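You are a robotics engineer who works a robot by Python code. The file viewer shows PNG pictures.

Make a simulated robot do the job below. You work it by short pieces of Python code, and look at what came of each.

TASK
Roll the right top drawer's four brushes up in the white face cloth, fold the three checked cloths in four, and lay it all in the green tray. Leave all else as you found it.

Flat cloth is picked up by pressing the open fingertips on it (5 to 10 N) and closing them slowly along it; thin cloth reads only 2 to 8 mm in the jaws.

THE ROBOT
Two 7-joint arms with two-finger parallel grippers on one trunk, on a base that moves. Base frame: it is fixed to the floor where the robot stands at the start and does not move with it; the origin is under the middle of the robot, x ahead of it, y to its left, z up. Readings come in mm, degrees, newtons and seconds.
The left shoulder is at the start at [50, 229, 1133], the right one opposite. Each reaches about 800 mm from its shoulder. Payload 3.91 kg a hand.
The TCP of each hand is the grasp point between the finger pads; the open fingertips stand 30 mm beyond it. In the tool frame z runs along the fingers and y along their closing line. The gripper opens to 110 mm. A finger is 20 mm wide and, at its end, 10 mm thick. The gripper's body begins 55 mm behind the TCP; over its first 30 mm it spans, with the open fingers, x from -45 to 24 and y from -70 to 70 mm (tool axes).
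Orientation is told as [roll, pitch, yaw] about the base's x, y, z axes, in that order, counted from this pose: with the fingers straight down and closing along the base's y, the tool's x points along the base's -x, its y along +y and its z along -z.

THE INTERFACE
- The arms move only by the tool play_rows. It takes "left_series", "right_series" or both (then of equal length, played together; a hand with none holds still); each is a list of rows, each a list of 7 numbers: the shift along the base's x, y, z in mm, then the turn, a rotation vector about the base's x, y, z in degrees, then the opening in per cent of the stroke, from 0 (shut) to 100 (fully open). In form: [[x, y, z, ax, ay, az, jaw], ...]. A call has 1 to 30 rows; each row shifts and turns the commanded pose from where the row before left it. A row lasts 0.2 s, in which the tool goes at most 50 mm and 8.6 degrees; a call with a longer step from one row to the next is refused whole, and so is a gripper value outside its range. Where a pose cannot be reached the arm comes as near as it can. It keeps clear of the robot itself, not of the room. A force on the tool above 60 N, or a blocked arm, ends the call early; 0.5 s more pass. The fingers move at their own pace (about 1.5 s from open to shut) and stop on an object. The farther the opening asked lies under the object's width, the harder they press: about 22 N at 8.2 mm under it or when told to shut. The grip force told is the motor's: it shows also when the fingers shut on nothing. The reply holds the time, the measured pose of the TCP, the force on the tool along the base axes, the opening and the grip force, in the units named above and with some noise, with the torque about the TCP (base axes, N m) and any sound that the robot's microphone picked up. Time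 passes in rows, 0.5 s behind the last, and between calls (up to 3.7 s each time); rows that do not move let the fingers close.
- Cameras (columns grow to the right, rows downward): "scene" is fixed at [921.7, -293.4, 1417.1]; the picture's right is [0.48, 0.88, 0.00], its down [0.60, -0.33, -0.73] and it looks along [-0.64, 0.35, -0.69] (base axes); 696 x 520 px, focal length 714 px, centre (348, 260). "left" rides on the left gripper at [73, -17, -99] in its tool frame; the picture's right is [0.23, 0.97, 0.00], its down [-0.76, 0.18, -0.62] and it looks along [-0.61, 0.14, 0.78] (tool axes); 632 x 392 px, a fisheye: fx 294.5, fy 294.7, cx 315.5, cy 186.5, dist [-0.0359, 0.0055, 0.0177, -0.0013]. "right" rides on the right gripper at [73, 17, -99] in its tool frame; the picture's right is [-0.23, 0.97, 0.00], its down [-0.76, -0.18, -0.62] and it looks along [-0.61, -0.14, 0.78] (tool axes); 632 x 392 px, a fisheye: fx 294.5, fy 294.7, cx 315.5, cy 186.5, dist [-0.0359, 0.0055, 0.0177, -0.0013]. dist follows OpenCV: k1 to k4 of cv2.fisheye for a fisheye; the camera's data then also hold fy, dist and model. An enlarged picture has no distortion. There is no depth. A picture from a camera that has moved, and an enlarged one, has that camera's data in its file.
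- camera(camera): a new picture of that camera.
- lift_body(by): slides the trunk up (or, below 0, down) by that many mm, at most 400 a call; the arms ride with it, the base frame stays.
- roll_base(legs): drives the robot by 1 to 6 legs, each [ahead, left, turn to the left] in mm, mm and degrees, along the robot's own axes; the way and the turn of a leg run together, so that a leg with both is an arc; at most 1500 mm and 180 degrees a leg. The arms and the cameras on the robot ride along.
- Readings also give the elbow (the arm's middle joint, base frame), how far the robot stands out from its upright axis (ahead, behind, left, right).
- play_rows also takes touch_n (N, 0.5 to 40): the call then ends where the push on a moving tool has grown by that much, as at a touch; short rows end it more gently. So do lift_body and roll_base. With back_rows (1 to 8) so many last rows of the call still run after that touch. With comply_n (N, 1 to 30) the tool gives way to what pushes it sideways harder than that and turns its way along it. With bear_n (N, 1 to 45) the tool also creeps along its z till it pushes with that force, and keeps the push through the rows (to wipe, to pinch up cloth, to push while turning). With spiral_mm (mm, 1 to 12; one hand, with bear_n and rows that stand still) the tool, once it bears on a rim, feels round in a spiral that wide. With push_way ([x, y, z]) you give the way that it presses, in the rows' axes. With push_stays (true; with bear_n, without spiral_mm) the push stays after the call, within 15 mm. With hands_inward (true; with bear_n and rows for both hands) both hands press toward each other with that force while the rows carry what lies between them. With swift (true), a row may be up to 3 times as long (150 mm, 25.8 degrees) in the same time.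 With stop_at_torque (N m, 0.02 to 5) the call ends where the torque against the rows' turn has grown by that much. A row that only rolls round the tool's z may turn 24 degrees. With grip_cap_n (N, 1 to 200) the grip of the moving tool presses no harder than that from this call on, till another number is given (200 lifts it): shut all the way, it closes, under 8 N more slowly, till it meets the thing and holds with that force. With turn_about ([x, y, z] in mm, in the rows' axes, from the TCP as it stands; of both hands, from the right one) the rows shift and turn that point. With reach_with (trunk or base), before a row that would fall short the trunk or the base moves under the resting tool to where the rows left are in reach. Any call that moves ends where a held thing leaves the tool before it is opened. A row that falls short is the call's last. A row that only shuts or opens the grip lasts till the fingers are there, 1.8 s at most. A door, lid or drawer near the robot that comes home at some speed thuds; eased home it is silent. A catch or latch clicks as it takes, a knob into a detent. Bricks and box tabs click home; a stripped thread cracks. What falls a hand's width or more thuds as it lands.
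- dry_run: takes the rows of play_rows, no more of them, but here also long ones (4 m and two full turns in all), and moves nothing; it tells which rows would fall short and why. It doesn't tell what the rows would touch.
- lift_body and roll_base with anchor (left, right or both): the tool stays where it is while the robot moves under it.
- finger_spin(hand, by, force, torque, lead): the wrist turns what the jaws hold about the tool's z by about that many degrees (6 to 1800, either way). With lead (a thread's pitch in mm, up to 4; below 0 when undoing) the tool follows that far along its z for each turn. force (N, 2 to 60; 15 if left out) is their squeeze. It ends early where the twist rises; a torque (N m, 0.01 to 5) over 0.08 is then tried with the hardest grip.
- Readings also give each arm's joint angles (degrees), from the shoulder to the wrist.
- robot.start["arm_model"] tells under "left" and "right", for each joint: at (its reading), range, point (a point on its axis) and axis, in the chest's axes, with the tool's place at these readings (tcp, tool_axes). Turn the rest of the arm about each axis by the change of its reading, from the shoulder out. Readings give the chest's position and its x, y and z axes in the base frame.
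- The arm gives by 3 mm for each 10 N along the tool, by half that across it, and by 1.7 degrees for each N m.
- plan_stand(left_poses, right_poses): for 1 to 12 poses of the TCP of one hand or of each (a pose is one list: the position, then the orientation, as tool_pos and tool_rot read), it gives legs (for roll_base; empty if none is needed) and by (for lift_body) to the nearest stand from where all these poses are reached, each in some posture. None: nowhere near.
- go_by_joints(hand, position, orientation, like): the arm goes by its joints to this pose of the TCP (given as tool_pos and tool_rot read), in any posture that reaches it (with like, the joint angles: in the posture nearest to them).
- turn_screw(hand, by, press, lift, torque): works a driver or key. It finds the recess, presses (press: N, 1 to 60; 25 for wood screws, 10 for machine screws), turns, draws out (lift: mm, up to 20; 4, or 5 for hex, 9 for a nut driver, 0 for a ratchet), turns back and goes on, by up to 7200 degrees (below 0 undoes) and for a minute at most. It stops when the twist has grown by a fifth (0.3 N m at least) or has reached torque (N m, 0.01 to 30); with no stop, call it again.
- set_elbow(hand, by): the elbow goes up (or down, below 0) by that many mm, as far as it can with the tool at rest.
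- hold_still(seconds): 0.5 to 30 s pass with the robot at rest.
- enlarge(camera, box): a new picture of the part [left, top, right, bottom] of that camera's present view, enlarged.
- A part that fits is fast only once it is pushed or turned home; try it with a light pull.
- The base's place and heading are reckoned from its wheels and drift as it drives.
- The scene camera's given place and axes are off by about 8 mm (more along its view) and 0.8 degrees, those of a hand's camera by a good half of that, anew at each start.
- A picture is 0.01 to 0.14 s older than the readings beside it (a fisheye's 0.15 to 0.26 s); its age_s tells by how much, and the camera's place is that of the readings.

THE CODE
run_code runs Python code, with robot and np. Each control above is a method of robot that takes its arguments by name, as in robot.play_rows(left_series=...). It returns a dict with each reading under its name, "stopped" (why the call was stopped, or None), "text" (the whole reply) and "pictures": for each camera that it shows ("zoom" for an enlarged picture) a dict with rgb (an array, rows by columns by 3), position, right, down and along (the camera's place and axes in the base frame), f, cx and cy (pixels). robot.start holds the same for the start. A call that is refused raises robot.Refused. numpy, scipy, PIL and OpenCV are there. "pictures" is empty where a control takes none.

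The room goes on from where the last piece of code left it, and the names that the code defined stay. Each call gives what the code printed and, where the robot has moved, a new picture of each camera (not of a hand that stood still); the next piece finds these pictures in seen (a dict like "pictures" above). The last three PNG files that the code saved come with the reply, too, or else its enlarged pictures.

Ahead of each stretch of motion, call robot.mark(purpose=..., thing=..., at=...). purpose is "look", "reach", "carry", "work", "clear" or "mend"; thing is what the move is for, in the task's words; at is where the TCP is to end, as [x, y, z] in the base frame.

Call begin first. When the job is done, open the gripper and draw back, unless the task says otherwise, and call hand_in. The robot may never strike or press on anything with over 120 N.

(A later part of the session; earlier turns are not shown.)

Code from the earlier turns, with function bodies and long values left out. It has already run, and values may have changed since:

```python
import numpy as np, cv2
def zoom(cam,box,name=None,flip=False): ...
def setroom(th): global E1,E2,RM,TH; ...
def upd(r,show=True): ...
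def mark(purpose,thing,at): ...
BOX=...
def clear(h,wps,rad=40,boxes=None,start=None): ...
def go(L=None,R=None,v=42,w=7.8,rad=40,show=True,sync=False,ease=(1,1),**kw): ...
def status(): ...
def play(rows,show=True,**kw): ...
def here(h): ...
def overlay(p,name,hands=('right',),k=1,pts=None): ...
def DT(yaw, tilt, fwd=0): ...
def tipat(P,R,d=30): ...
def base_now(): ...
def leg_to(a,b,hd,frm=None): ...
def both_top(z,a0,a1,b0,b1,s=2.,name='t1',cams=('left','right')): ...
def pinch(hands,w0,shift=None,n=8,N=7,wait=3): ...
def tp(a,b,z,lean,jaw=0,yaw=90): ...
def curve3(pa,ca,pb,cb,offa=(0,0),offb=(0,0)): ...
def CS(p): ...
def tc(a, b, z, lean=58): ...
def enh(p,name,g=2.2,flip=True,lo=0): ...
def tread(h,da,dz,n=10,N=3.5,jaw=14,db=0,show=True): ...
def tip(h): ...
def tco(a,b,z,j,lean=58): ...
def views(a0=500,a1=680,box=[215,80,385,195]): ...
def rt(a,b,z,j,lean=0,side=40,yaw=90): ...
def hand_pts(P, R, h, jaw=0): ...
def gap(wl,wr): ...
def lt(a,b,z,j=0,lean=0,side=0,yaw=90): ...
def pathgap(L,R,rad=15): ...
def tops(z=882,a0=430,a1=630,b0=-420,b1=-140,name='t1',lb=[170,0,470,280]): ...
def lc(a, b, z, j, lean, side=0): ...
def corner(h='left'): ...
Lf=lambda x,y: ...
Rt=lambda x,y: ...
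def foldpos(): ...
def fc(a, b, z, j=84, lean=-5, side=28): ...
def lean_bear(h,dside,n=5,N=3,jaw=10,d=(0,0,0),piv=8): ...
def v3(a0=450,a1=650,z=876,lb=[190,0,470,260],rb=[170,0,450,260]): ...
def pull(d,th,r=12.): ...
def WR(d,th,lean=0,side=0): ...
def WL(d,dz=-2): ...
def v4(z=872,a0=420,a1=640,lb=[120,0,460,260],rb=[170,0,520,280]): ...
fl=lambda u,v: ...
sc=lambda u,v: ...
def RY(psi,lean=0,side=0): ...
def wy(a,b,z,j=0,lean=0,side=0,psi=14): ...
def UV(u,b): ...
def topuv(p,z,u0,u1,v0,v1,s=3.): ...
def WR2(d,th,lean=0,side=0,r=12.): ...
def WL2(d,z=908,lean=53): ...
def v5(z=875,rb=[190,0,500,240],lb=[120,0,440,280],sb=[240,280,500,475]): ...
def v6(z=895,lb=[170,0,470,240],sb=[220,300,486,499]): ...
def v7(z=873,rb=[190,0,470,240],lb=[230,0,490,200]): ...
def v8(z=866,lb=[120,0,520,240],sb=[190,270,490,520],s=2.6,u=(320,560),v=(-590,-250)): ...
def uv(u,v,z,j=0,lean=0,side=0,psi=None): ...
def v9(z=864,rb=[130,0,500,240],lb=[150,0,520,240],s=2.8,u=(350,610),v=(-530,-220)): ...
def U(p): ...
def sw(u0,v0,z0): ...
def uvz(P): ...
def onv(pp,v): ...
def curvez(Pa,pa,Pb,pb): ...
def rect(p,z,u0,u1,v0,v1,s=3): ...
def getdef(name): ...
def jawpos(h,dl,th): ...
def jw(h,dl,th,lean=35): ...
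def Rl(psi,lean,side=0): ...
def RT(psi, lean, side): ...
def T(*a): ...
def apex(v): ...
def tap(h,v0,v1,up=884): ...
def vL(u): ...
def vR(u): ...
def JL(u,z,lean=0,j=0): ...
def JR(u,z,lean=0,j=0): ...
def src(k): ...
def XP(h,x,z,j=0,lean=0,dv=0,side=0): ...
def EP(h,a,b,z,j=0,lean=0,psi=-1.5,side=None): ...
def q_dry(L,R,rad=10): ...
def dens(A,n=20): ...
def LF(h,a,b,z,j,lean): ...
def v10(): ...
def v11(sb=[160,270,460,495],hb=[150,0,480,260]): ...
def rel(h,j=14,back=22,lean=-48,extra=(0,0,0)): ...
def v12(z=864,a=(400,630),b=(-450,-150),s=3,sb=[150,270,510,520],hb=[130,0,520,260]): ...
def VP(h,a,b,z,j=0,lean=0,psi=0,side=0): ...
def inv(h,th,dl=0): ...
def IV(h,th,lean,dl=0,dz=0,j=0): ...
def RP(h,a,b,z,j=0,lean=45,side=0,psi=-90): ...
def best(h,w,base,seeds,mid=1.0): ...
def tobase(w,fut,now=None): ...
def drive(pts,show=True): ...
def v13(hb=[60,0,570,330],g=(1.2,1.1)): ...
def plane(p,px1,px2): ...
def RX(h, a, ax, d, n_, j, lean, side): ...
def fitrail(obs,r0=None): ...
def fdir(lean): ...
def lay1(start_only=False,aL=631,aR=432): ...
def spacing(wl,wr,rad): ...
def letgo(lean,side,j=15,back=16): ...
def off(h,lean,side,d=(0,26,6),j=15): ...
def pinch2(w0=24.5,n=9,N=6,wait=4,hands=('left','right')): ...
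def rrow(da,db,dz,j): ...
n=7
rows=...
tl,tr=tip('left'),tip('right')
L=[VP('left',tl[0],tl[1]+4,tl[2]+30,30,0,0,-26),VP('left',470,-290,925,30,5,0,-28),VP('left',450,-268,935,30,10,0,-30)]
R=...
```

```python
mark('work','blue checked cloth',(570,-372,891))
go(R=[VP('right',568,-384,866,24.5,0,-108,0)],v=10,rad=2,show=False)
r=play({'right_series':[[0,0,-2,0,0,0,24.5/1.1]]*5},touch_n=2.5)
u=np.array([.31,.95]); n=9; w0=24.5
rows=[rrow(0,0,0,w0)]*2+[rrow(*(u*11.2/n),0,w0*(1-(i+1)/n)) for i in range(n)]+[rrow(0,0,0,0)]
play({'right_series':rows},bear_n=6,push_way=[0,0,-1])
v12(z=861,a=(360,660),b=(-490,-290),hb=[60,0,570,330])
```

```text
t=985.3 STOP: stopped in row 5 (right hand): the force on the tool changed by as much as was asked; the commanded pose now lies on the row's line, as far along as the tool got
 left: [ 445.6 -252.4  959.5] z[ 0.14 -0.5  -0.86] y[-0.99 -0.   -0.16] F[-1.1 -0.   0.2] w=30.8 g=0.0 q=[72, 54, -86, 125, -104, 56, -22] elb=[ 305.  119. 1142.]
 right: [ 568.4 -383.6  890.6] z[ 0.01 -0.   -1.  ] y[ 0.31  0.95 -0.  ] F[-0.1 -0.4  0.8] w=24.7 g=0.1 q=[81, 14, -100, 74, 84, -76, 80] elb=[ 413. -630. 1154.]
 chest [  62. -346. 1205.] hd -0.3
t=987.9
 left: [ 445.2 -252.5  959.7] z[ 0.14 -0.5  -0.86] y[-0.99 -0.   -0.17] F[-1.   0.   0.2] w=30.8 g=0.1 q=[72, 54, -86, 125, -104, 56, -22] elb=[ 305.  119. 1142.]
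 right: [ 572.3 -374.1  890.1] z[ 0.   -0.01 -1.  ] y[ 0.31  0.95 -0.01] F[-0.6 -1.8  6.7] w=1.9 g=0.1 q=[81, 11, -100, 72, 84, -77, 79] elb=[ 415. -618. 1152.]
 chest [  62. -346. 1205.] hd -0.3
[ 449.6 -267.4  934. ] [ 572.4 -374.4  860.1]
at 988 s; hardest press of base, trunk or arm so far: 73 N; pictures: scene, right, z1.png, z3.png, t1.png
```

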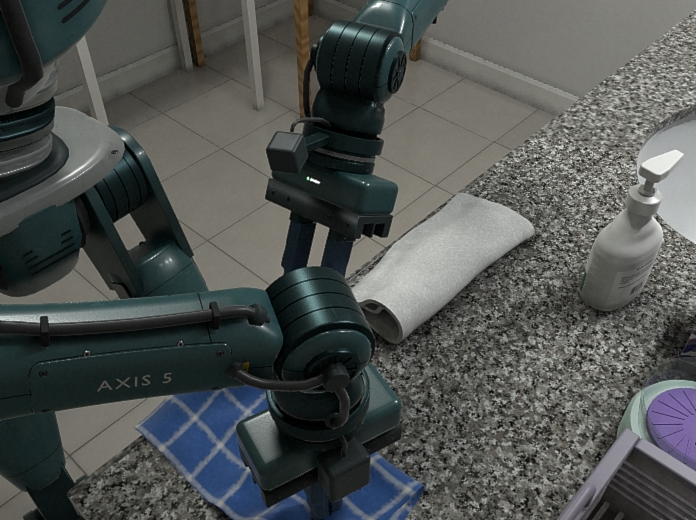

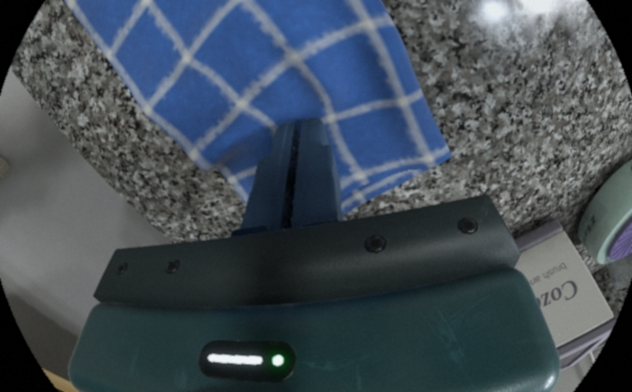

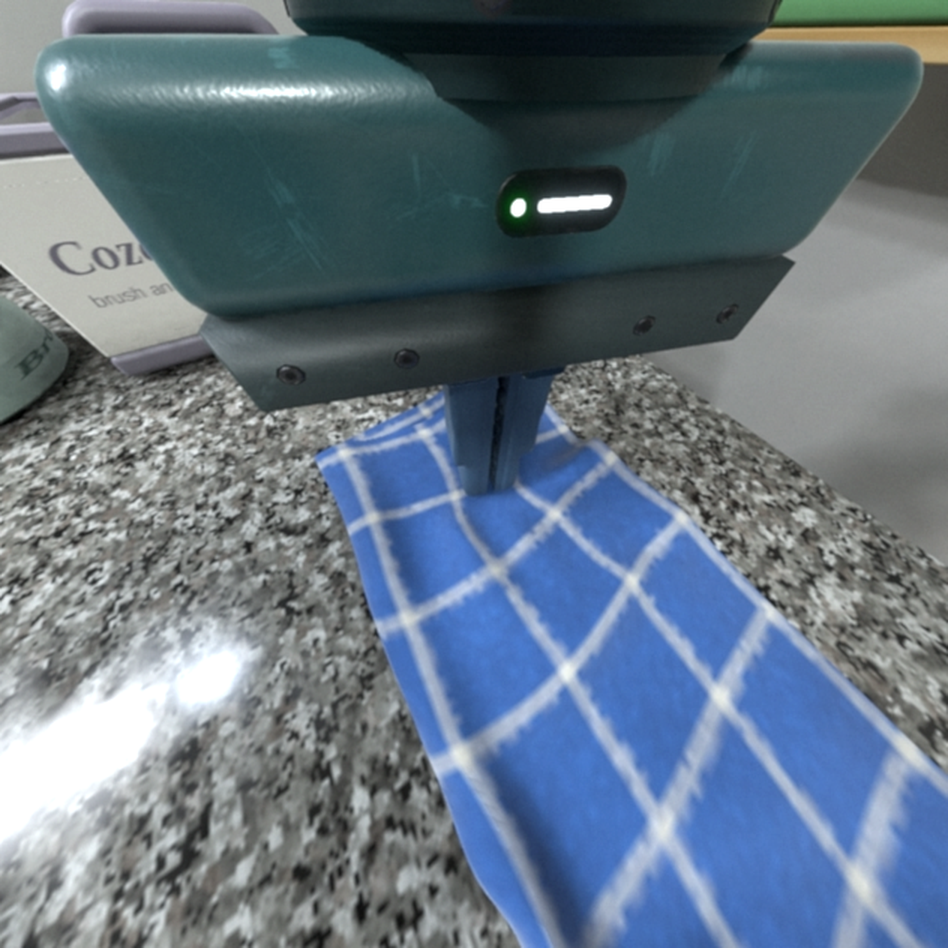

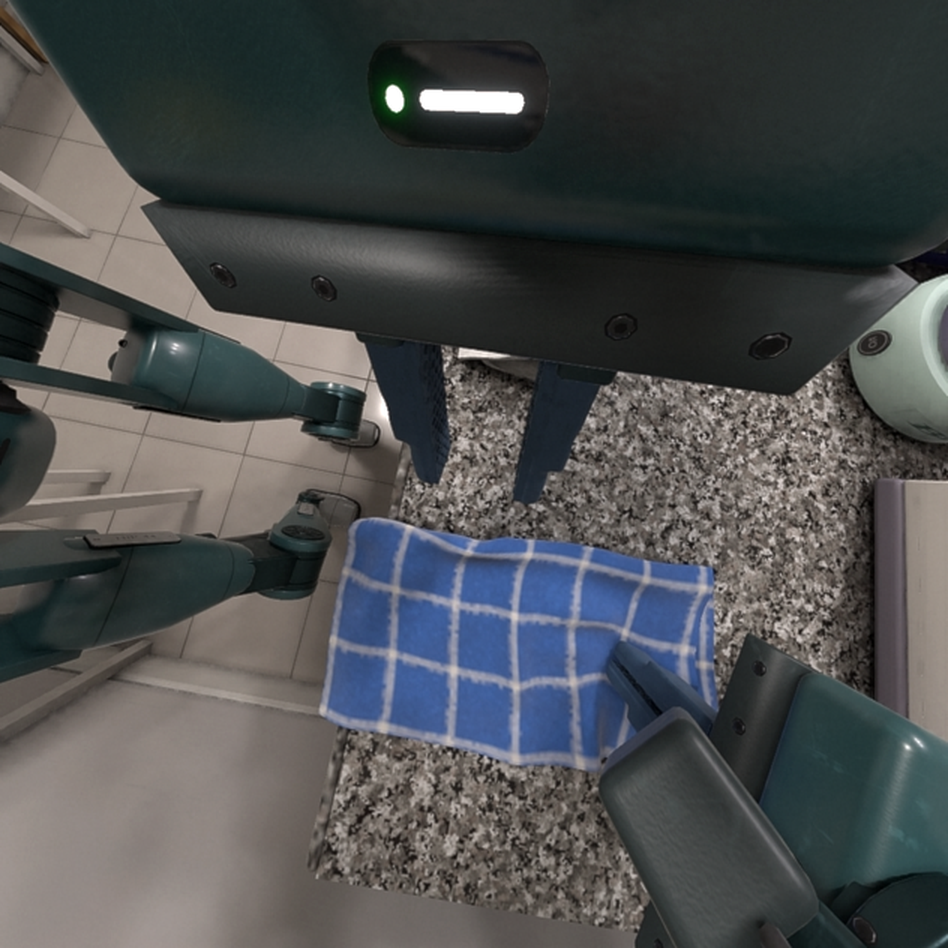

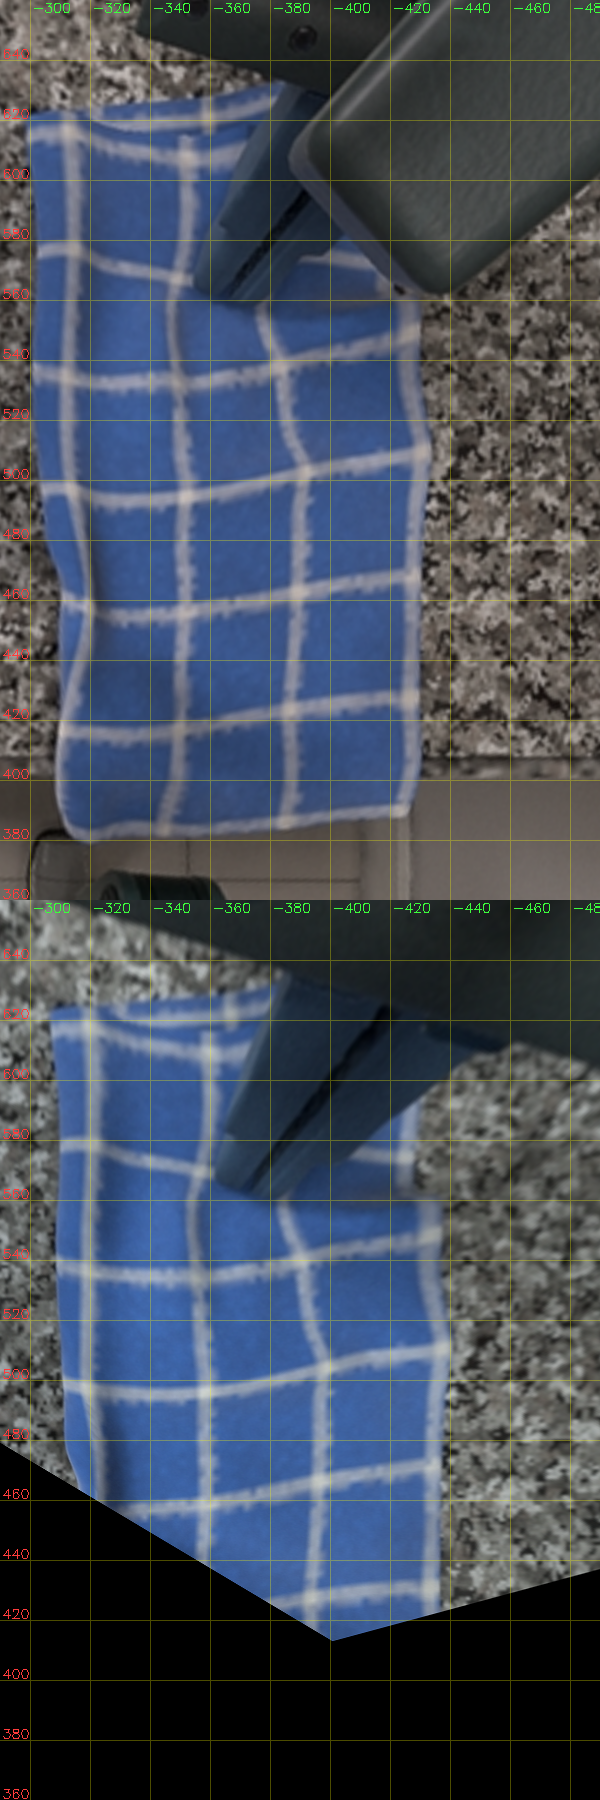

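```python
enh(zoom('right',[200,60,420,220],'z1'),'z1',1.3,True); enh(zoom('left',[100,0,300,120],'z3'),'z3',1.2,True)
r=robot.hold_still(seconds=0.5); upd(r,True)
```

```text
t=988.4
 left: [ 445.3 -252.5  959.7] z[ 0.14 -0.5  -0.86] y[-0.99  0.   -0.16] F[-1.1 -0.   0.2] w=30.8 g=0.0 q=[72, 54, -86, 125, -104, 56, -22] elb=[ 305.  119. 1142.]
 right: [ 572.3 -374.1  890.1] z[ 0.   -0.01 -1.  ] y[ 0.31  0.95 -0.01] F[-0.8 -1.9  6.9] w=1.9 g=0.1 q=[81, 11, -100, 72, 84, -77, 79] elb=[ 415. -618. 1152.]
 chest [  62. -346. 1205.] hd -0.3
at 988 s; hardest press of base, trunk or arm so far: 73 N; pictures: scene, z1.png, z3.png
```

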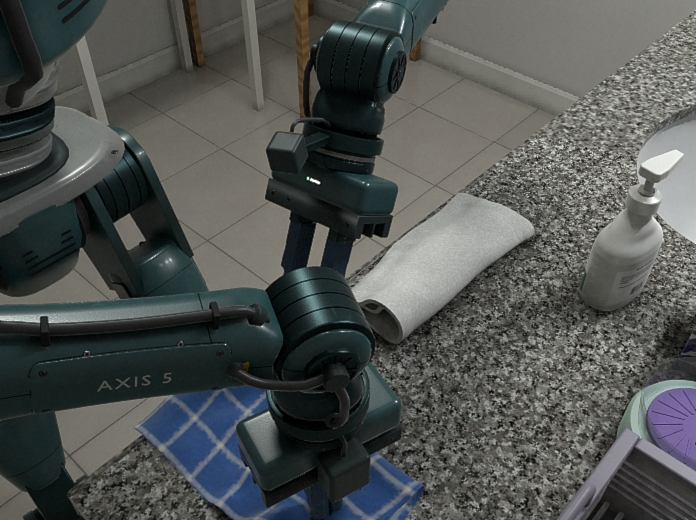

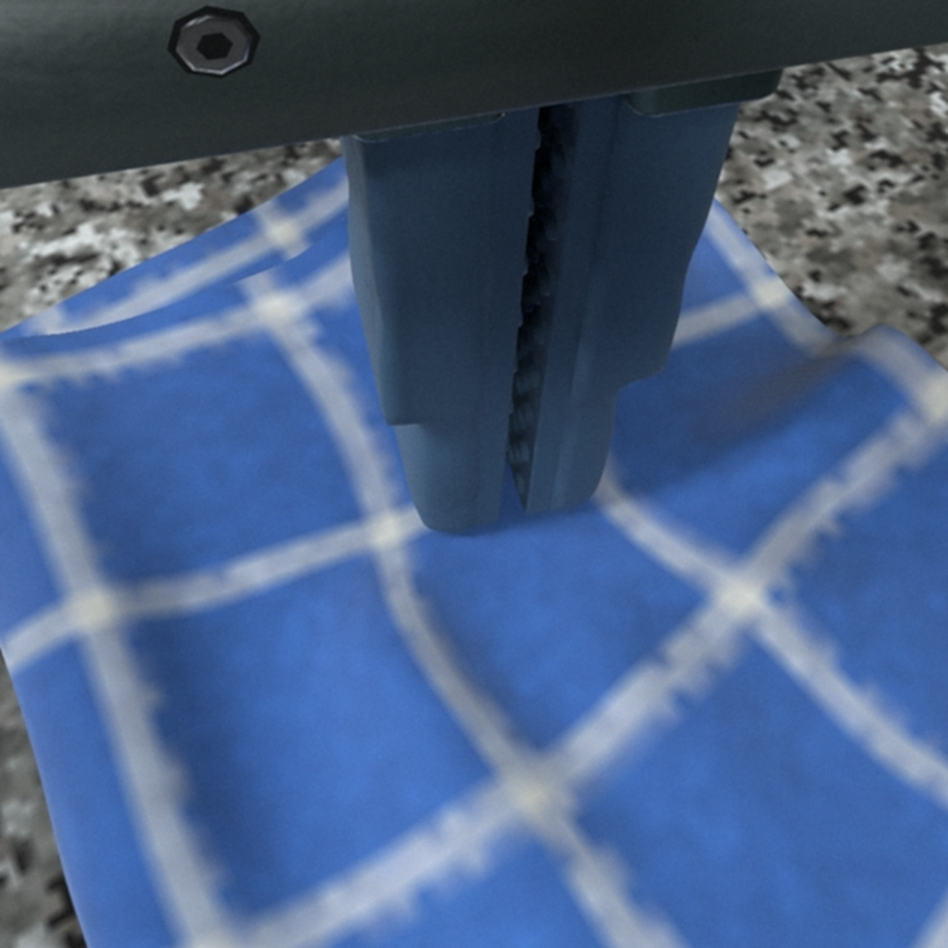

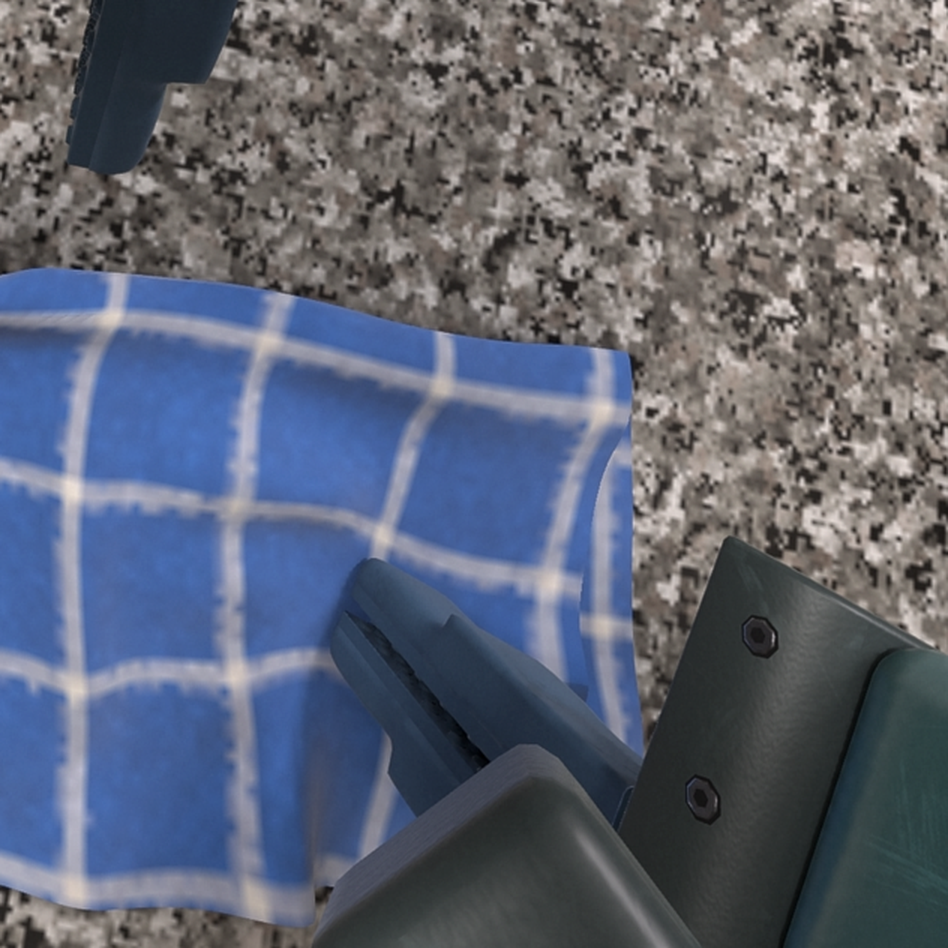

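```python
rows=[rrow(*(u*2),0,13),rrow(*(u*3.5),0,13)]+[rrow(*(u*1.5),0,13+3*(i+1)) for i in range(3)]+[rrow(0,0,0,22)]
play({'right_series':rows},bear_n=6,push_way=[0,0,-1])
v12(z=861,a=(360,660),b=(-490,-290),hb=[60,0,570,330])
```

```text
t=990.0
 left: [ 445.2 -252.6  959.8] z[ 0.14 -0.5  -0.86] y[-0.99 -0.   -0.17] F[-1.   0.   0.3] w=30.8 g=0.0 q=[72, 54, -86, 125, -104, 56, -22] elb=[ 305.  119. 1142.]
 right: [ 575.7 -364.1  890. ] z[ 0.   -0.01 -1.  ] y[ 0.31  0.95 -0.01] F[-0.4 -1.8  6.2] w=21.9 g=0.0 q=[80, 9, -99, 69, 85, -77, 79] elb=[ 416. -606. 1151.]
 chest [  62. -346. 1205.] hd -0.3
[ 449.5 -267.4  934.1] [ 575.8 -364.3  860. ]
at 990 s; hardest press of base, trunk or arm so far: 73 N; pictures: scene, right, z1.png, z3.png, t1.png
```

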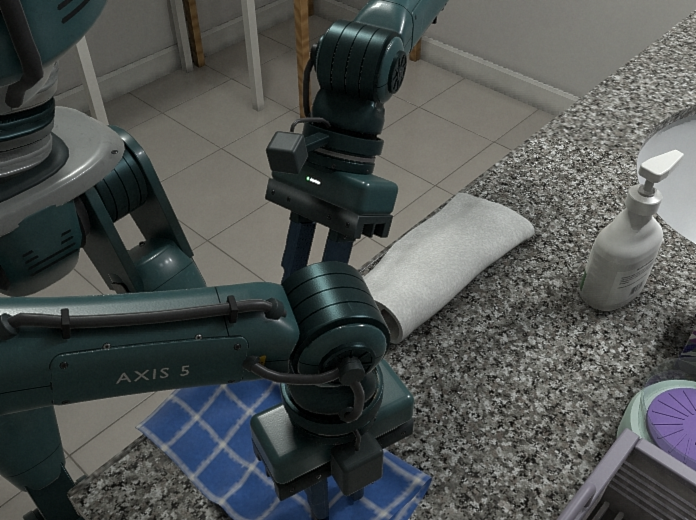

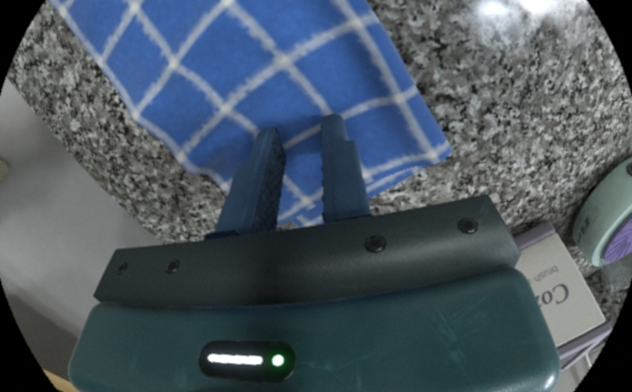

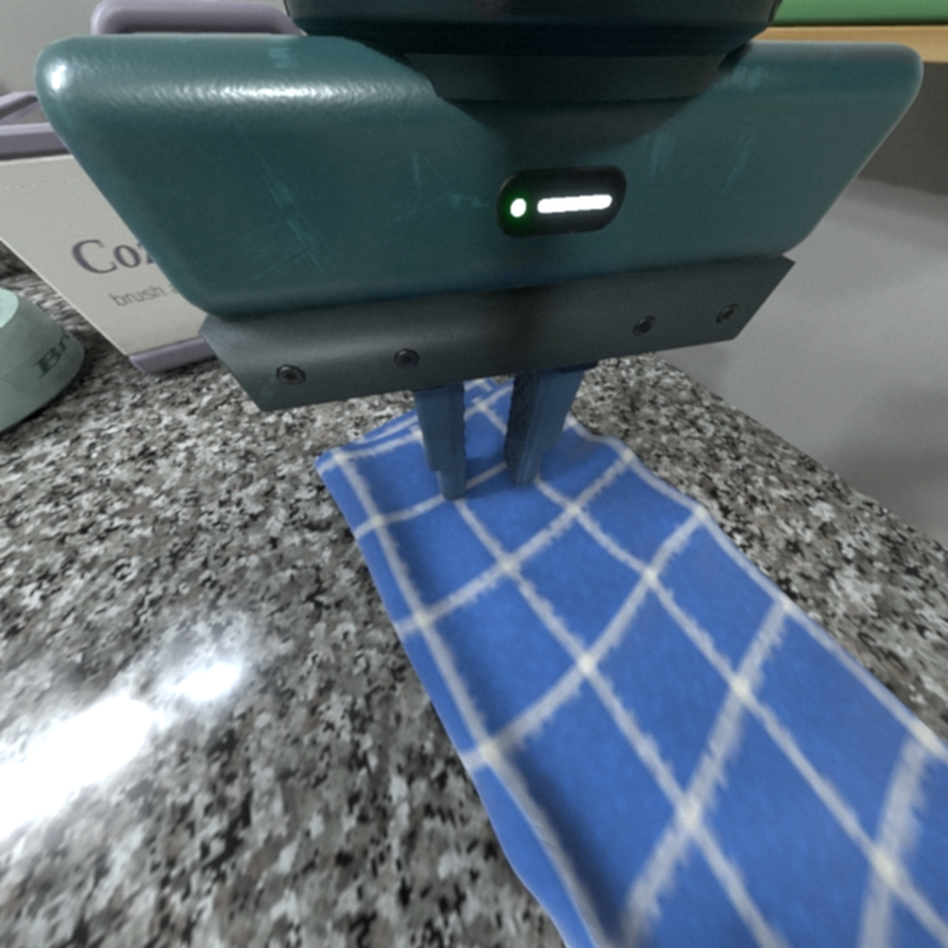

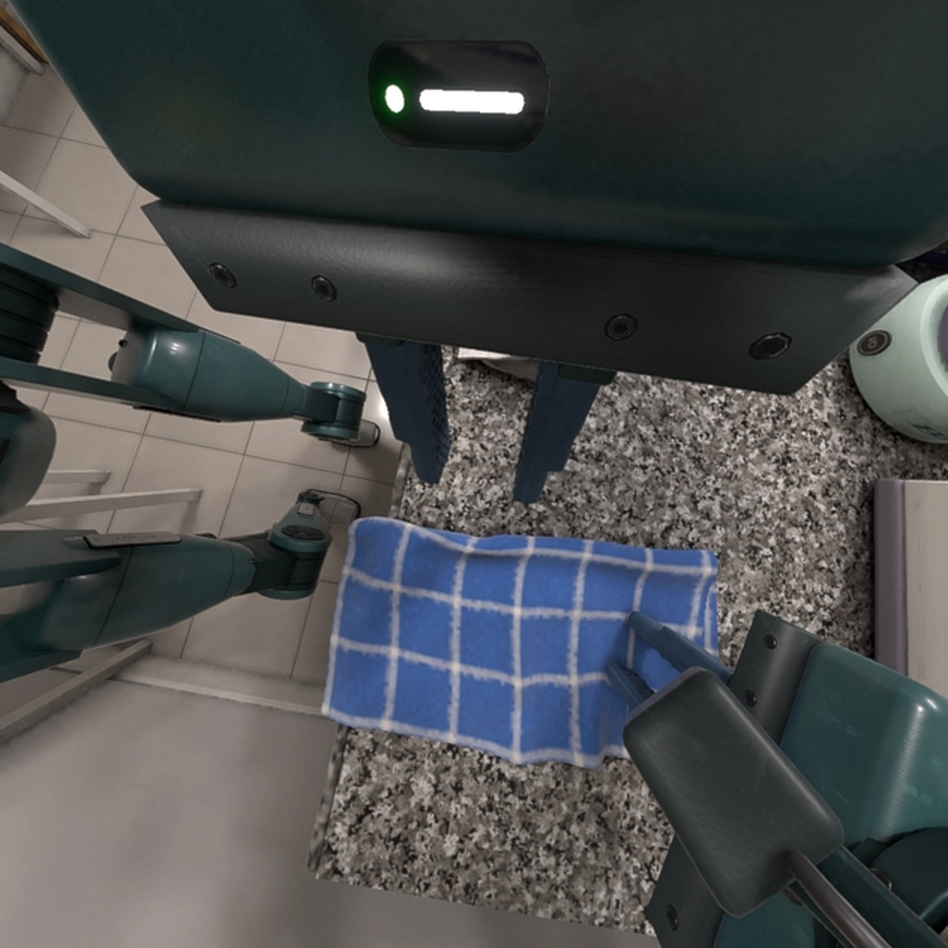

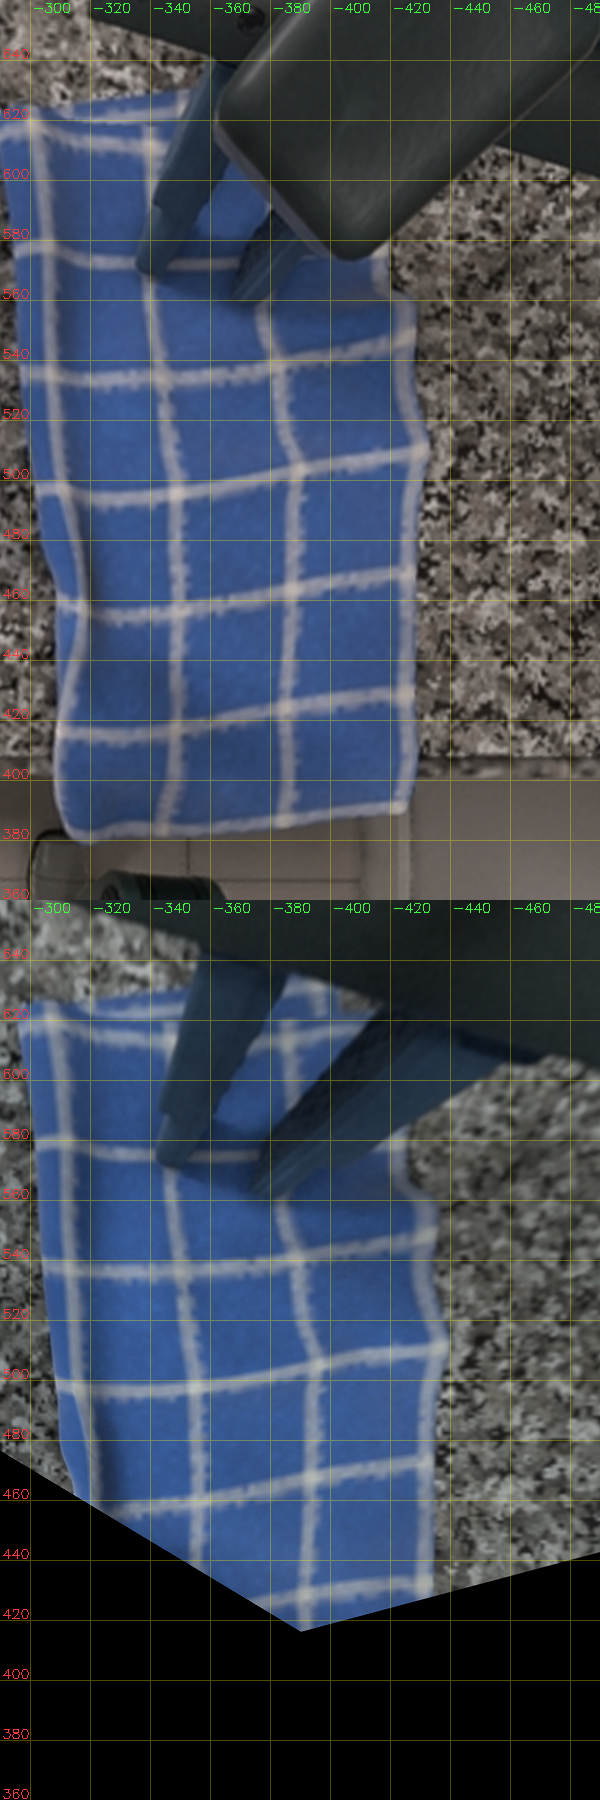

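```python
def foldpath(h,b,a0=407):
    P=[(398,868,65),(420,960,45),(410,1060,25),(385,1075,20),(440,1050,25),(505,985,35),(500,935,45),(450,900,55),(400,880,62)]
    return [EP(h,a,b,z,0,l) for a,z,l in P]
for sd in [(-30,20),(-35,25),(-43,35)]:
    SD={'left':sd[0],'right':sd[1]}
    L=[EP('left',430,-280,935,32,25),EP('left',375,-305,890,34,55),LF('left',372,-328,835,34,68)]
    R=[VP('right',575,-368,890,24,0,-105,0),EP('right',480,-430,930,30,15,psi=-50,side=12),LF('right',372,-413,835,34,68)]
    print(sd,np.round(pathgap(L,R)).min(),q_dry(L,R,20))
    L2=L+foldpath('left',-328); R2=R+foldpath('right',-413)
    print('   ',np.round(pathgap(L2,R2)).min(),q_dry(L2,R2,20))
print(BOX)
```

```text
(-30, 20) 40.0 (22, 'left hand would fall short: row 8, 9, 10, 11, 12, 13, 14, 15, 16, 17, 18, 19, 20, 21 (row 8: joint 4, 5 at its end (1 is at the shoulder); short by 6.0 mm and 2.0 degrees; no clear posture reaches the last pose from here; it does with the base -71.0 mm ahead and 71.0 to the left; it does with the tool turned by [-6.0, -11.0, -8.0] degrees about the base axes; with reach_with the robot looks for a place from which the')
    40.0 (37, "left hand would fall short: row 4, 5, 6, 7, 8, 9, 10, 11, 12, 13, 14, 15, 17, 18, 19 (row 4: joint 4, 5 at its end (1 is at the shoulder); short by 18.0 mm and 6.0 degrees; another posture of the arm reaches the last pose; with reach_with the robot looks for a place from which the rows are in reach)\nright hand would fall short: row 10, 13, 14, 15 (row 10: the arm would meet the robot's body; short by 11.0 mm and 6.0 ")
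(-35, 25) 40.0 (22, "left hand would fall short: row 14, 15, 16, 17, 18, 19, 20, 21 (row 14: the arm would meet the robot's body; short by 5.0 mm and 1.0 degrees; another posture of the arm reaches the last pose; with reach_with the robot looks for a place from which the rows are in reach)\nright hand would fall short: row 21, 22 (row 21: the arm would meet the robot's body; short by 11.0 mm and 5.0 degrees; no clear posture reaches the l")
    40.0 (37, "left hand would fall short: row 7, 8, 9, 10, 11, 12, 13, 14, 19 (row 7: the arm would meet the robot's body; short by 6.0 mm and 2.0 degrees; another posture of the arm reaches the last pose; with reach_with the robot looks for a place from which the rows are in reach)\nright hand would fall short: row 10, 13, 14, 15, 16 (row 10: the arm would meet the robot's body; short by 4.0 mm and 2.0 degrees; another posture of ")
(-43, 35) 40.0 (23, 'every row is in reach')
    40.0 (39, 'right hand would fall short: row 14, 15, 16 (row 14: joint 4 at its end (1 is at the shoulder); short by 64.0 mm and 13.0 degrees; another posture of the arm reaches the last pose; with reach_with the robot looks for a place from which the rows are in reach)')
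{'panel': [(55, 75), (-502, 3), (630, 818)], 'wfront': [(75, 88), (-475, -18), (660, 772)], 'wright': [(75, 520), (-475, -461), (660, 772)], 'wleft': [(75, 520), (-32, -18), (660, 772)], 'counter': [(409, 960), (-520, 1500), (815, 857)], 'basket': [(715, 900), (-480, -170), (857, 1020)], 'soap': [(590, 660), (-40, 45), (857, 1030)]}
at 990 s; hardest press of base, trunk or arm so far: 73 N; pictures: scene
```

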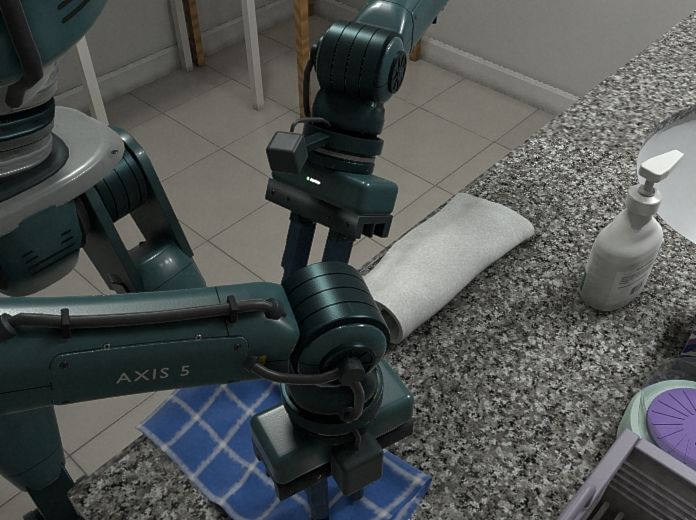

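```python
print(base_now())
def foldpath(h,b,a0=407):
    P=[(398,868,65),(420,960,55),(410,1060,45),(385,1075,40),(440,1050,40),(505,985,42),(500,935,48),(450,900,55),(400,880,62)]
    return [EP(h,a,b,z,0,l) for a,z,l in P]
for stn in [(-20,-360,0),(-60,-360,0)]:
  for sd in [(-28,18),(-32,22)]:
    SD={'left':sd[0],'right':sd[1]}
    L=[EP('left',375,-305,890,34,55),LF('left',372,-328,835,34,68)]+foldpath('left',-328)
    R=[VP('right',575+stn[0]-62,-368,900,24,0,-105,0),LF('right',372,-413,835,34,68)]+foldpath('right',-413)
    print(stn,sd,q_dry([tobase(w,stn) for w in L],[tobase(w,stn) for w in R],20))
```

```text
(np.float64(61.67221747714268), np.float64(-345.60578350405547), np.float64(-0.28309817310513913), np.float64(1204.9))
(-20, -360, 0) (-28, 18) (39, "left hand would fall short: row 6, 7, 8, 9, 10, 11, 12, 13, 14, 15, 16, 17, 18, 19, 20 (row 6: the arm would meet the robot's body; short by 6.0 mm and 1.0 degrees; another posture of the arm reaches the last pose; with reach_with the robot looks for a place from which the rows are in reach)")
(-20, -360, 0) (-32, 22) (40, 'every row is in reach')
(-60, -360, 0) (-28, 18) (39, "left hand would fall short: row 13, 14, 15, 16, 17 (row 13: the arm would meet the robot's body; short by 9.0 mm and 1.0 degrees; another posture of the arm reaches the last pose; with reach_with the robot looks for a place from which the rows are in reach)")
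(-60, -360, 0) (-32, 22) (40, 'every row is in reach')
at 990 s; hardest press of base, trunk or arm so far: 73 N; pictures: scene
```

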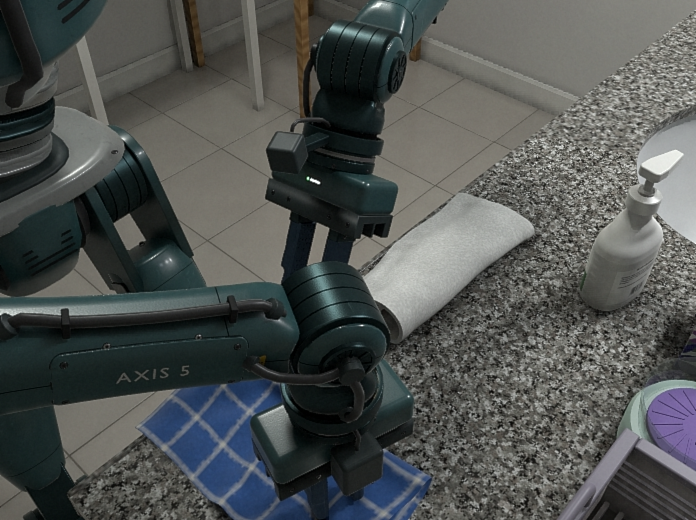

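```python
STE=(-10,-372,0); SD={'left':-31,'right':23}
L=[EP('left',375,-305,890,34,55),LF('left',372,-328,835,34,68)]+foldpath('left',-328)
R=[VP('right',575+STE[0]-62,-368-27,900,24,0,-105,0),LF('right',372,-413,835,34,68)]+foldpath('right',-413)
print(q_dry([tobase(w,STE) for w in L],[tobase(w,STE) for w in R],20))
mark('reach','blue checked cloth',(350,-425,860))
t=tip('right')
go(R=[VP('right',t[0],t[1],885,22,0,-108,0),VP('right',t[0]-12,t[1]-12,915,24,0,-95,2)],v=25,rad=8,show=False)
drive([STE])
v12(z=861,a=(360,660),b=(-480,-280),hb=[60,0,570,330])
```

```text
(40, 'every row is in reach')
t=992.6
 left: [ 374.8 -276.2  959.4] z[ 0.15 -0.5  -0.86] y[-0.99 -0.01 -0.16] F[-1.4 -0.1  0.1] w=30.8 g=0.2 q=[72, 54, -86, 125, -104, 56, -22] elb=[ 232.   95. 1142.]
 right: [ 491.6 -399.3  942.5] z[ 0.03  0.   -1.  ] y[0.08 1.   0.01] F[ 0.1 -0.4  0.4] w=21.9 g=0.3 q=[85, 15, -97, 80, 85, -81, 70] elb=[ 346. -662. 1178.]
 chest [  -8. -372. 1205.] hd 0.1
[ 379.2 -291.1  933.7] [ 492.6 -399.2  912.5]
at 993 s; hardest press of base, trunk or arm so far: 73 N; pictures: scene, right, left, z1.png, z3.png, t1.png
```

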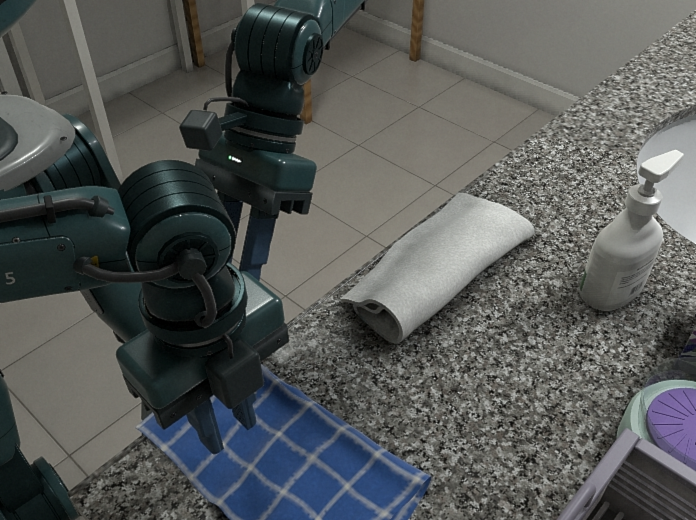

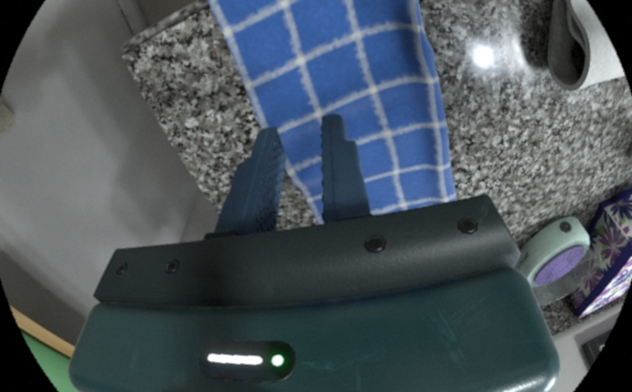

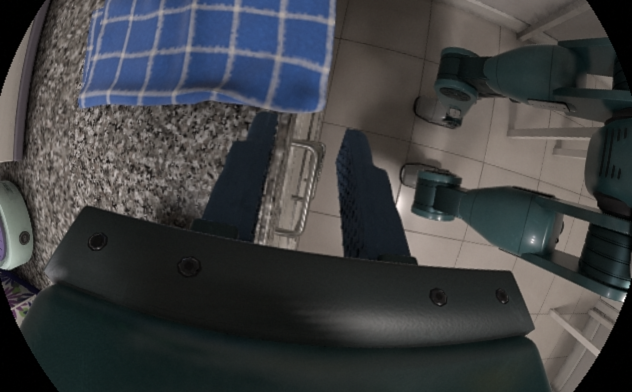

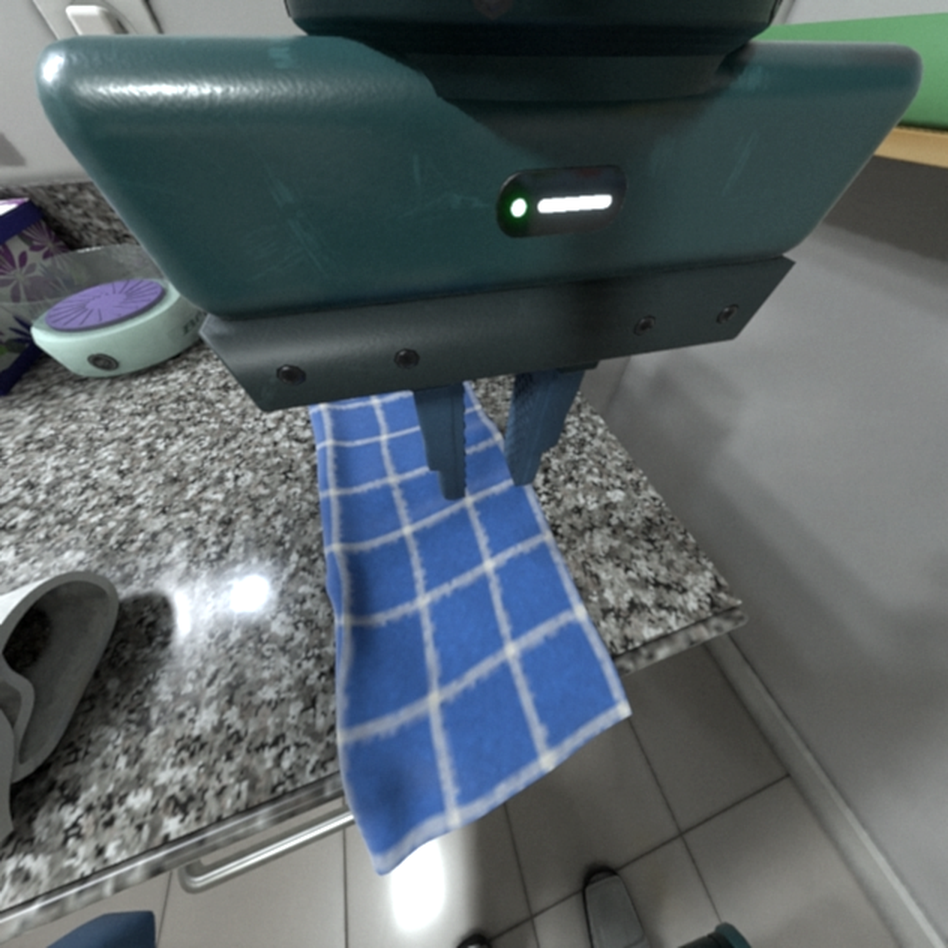

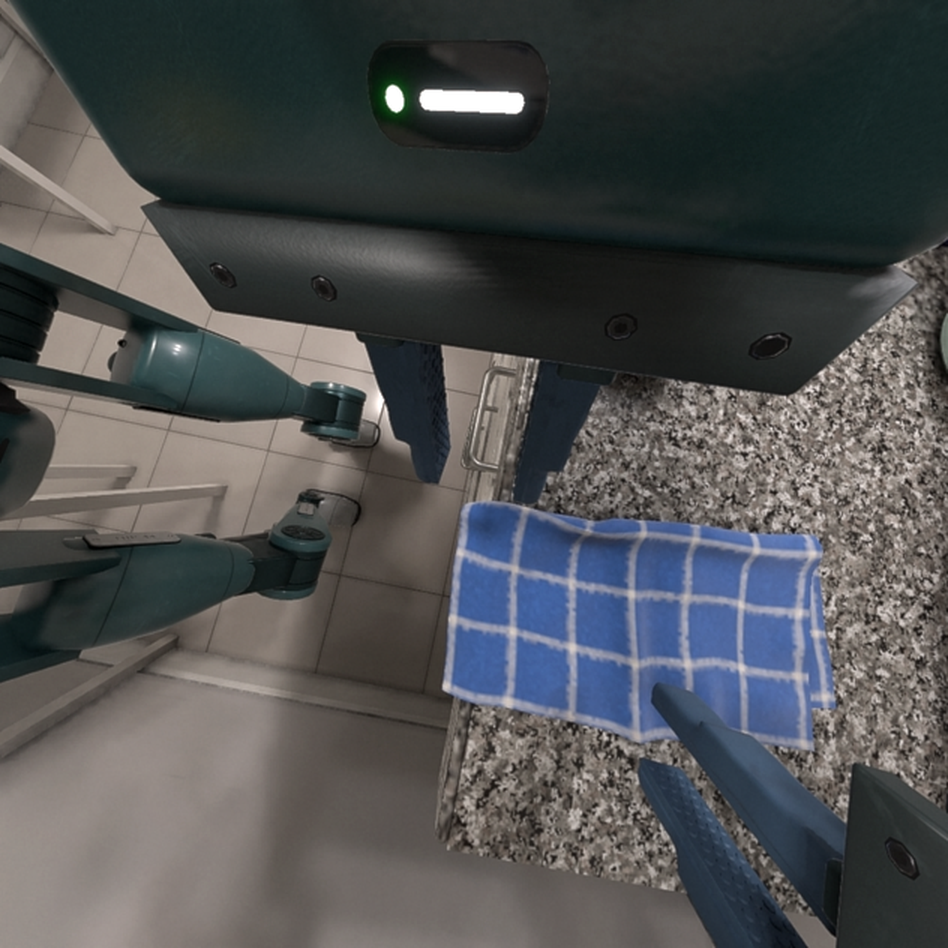

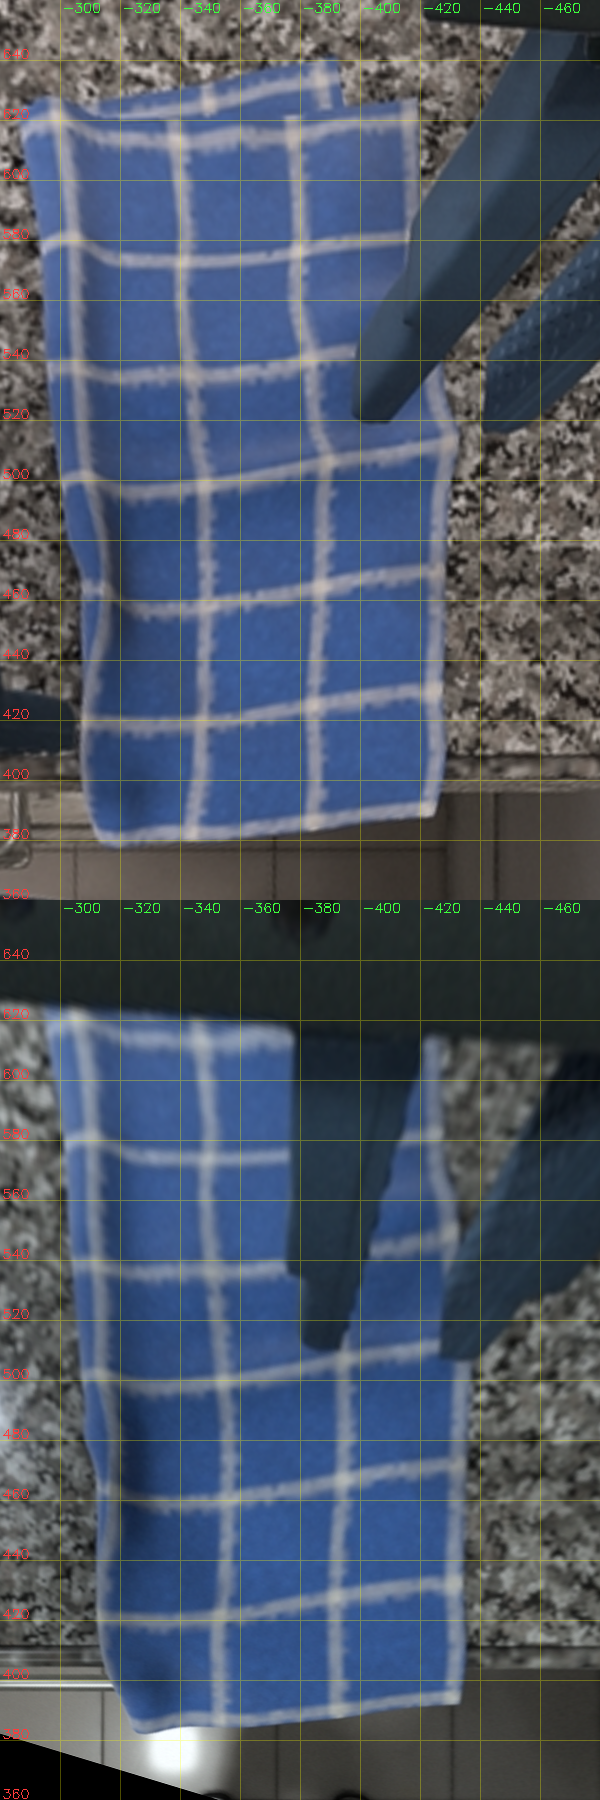

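```python
L=[EP('left',362,-305,905,34,42),LF('left',368,-326,832,34,68)]
R=[EP('right',400,-420,925,30,30,psi=-45,side=12),LF('right',368,-413,832,34,68)]
print(np.round(pathgap(L,R)).min(),q_dry(L,R,25))
mark('reach','blue checked cloth',(350,-425,860))
go(L=L,R=R,v=30,rad=25,sync=True)
v13(hb=[120,0,520,260]); zoom('scene',[90,300,390,520],'z2');
```

```text
12.0 (18, 'every row is in reach')
t=996.8
 left: [ 350.4 -309.8  856.9] z[ 0.78 -0.53 -0.32] y[-0.37  0.01 -0.93] F[-1.2 -0.   0.9] w=33.8 g=0.1 q=[-24, 16, -24, 121, -162, 22, -93] elb=[-63. -65. 922.]
 right: [ 348.6 -424.5  857.9] z[ 0.86  0.37 -0.35] y[-0.37  0.01 -0.93] F[ 0.9 -0.6 -0.4] w=34.0 g=0.0 q=[76, 16, -147, 122, -26, -92, 50] elb=[ 331. -672. 1117.]
 chest [  -8. -372. 1204.] hd 0.1
[ 373.9 -325.8  847.3] [ 374.4 -413.4  847.5]
at 997 s; hardest press of base, trunk or arm so far: 73 N; pictures: scene, right, left, z1.png, z3.png, z2.png
```

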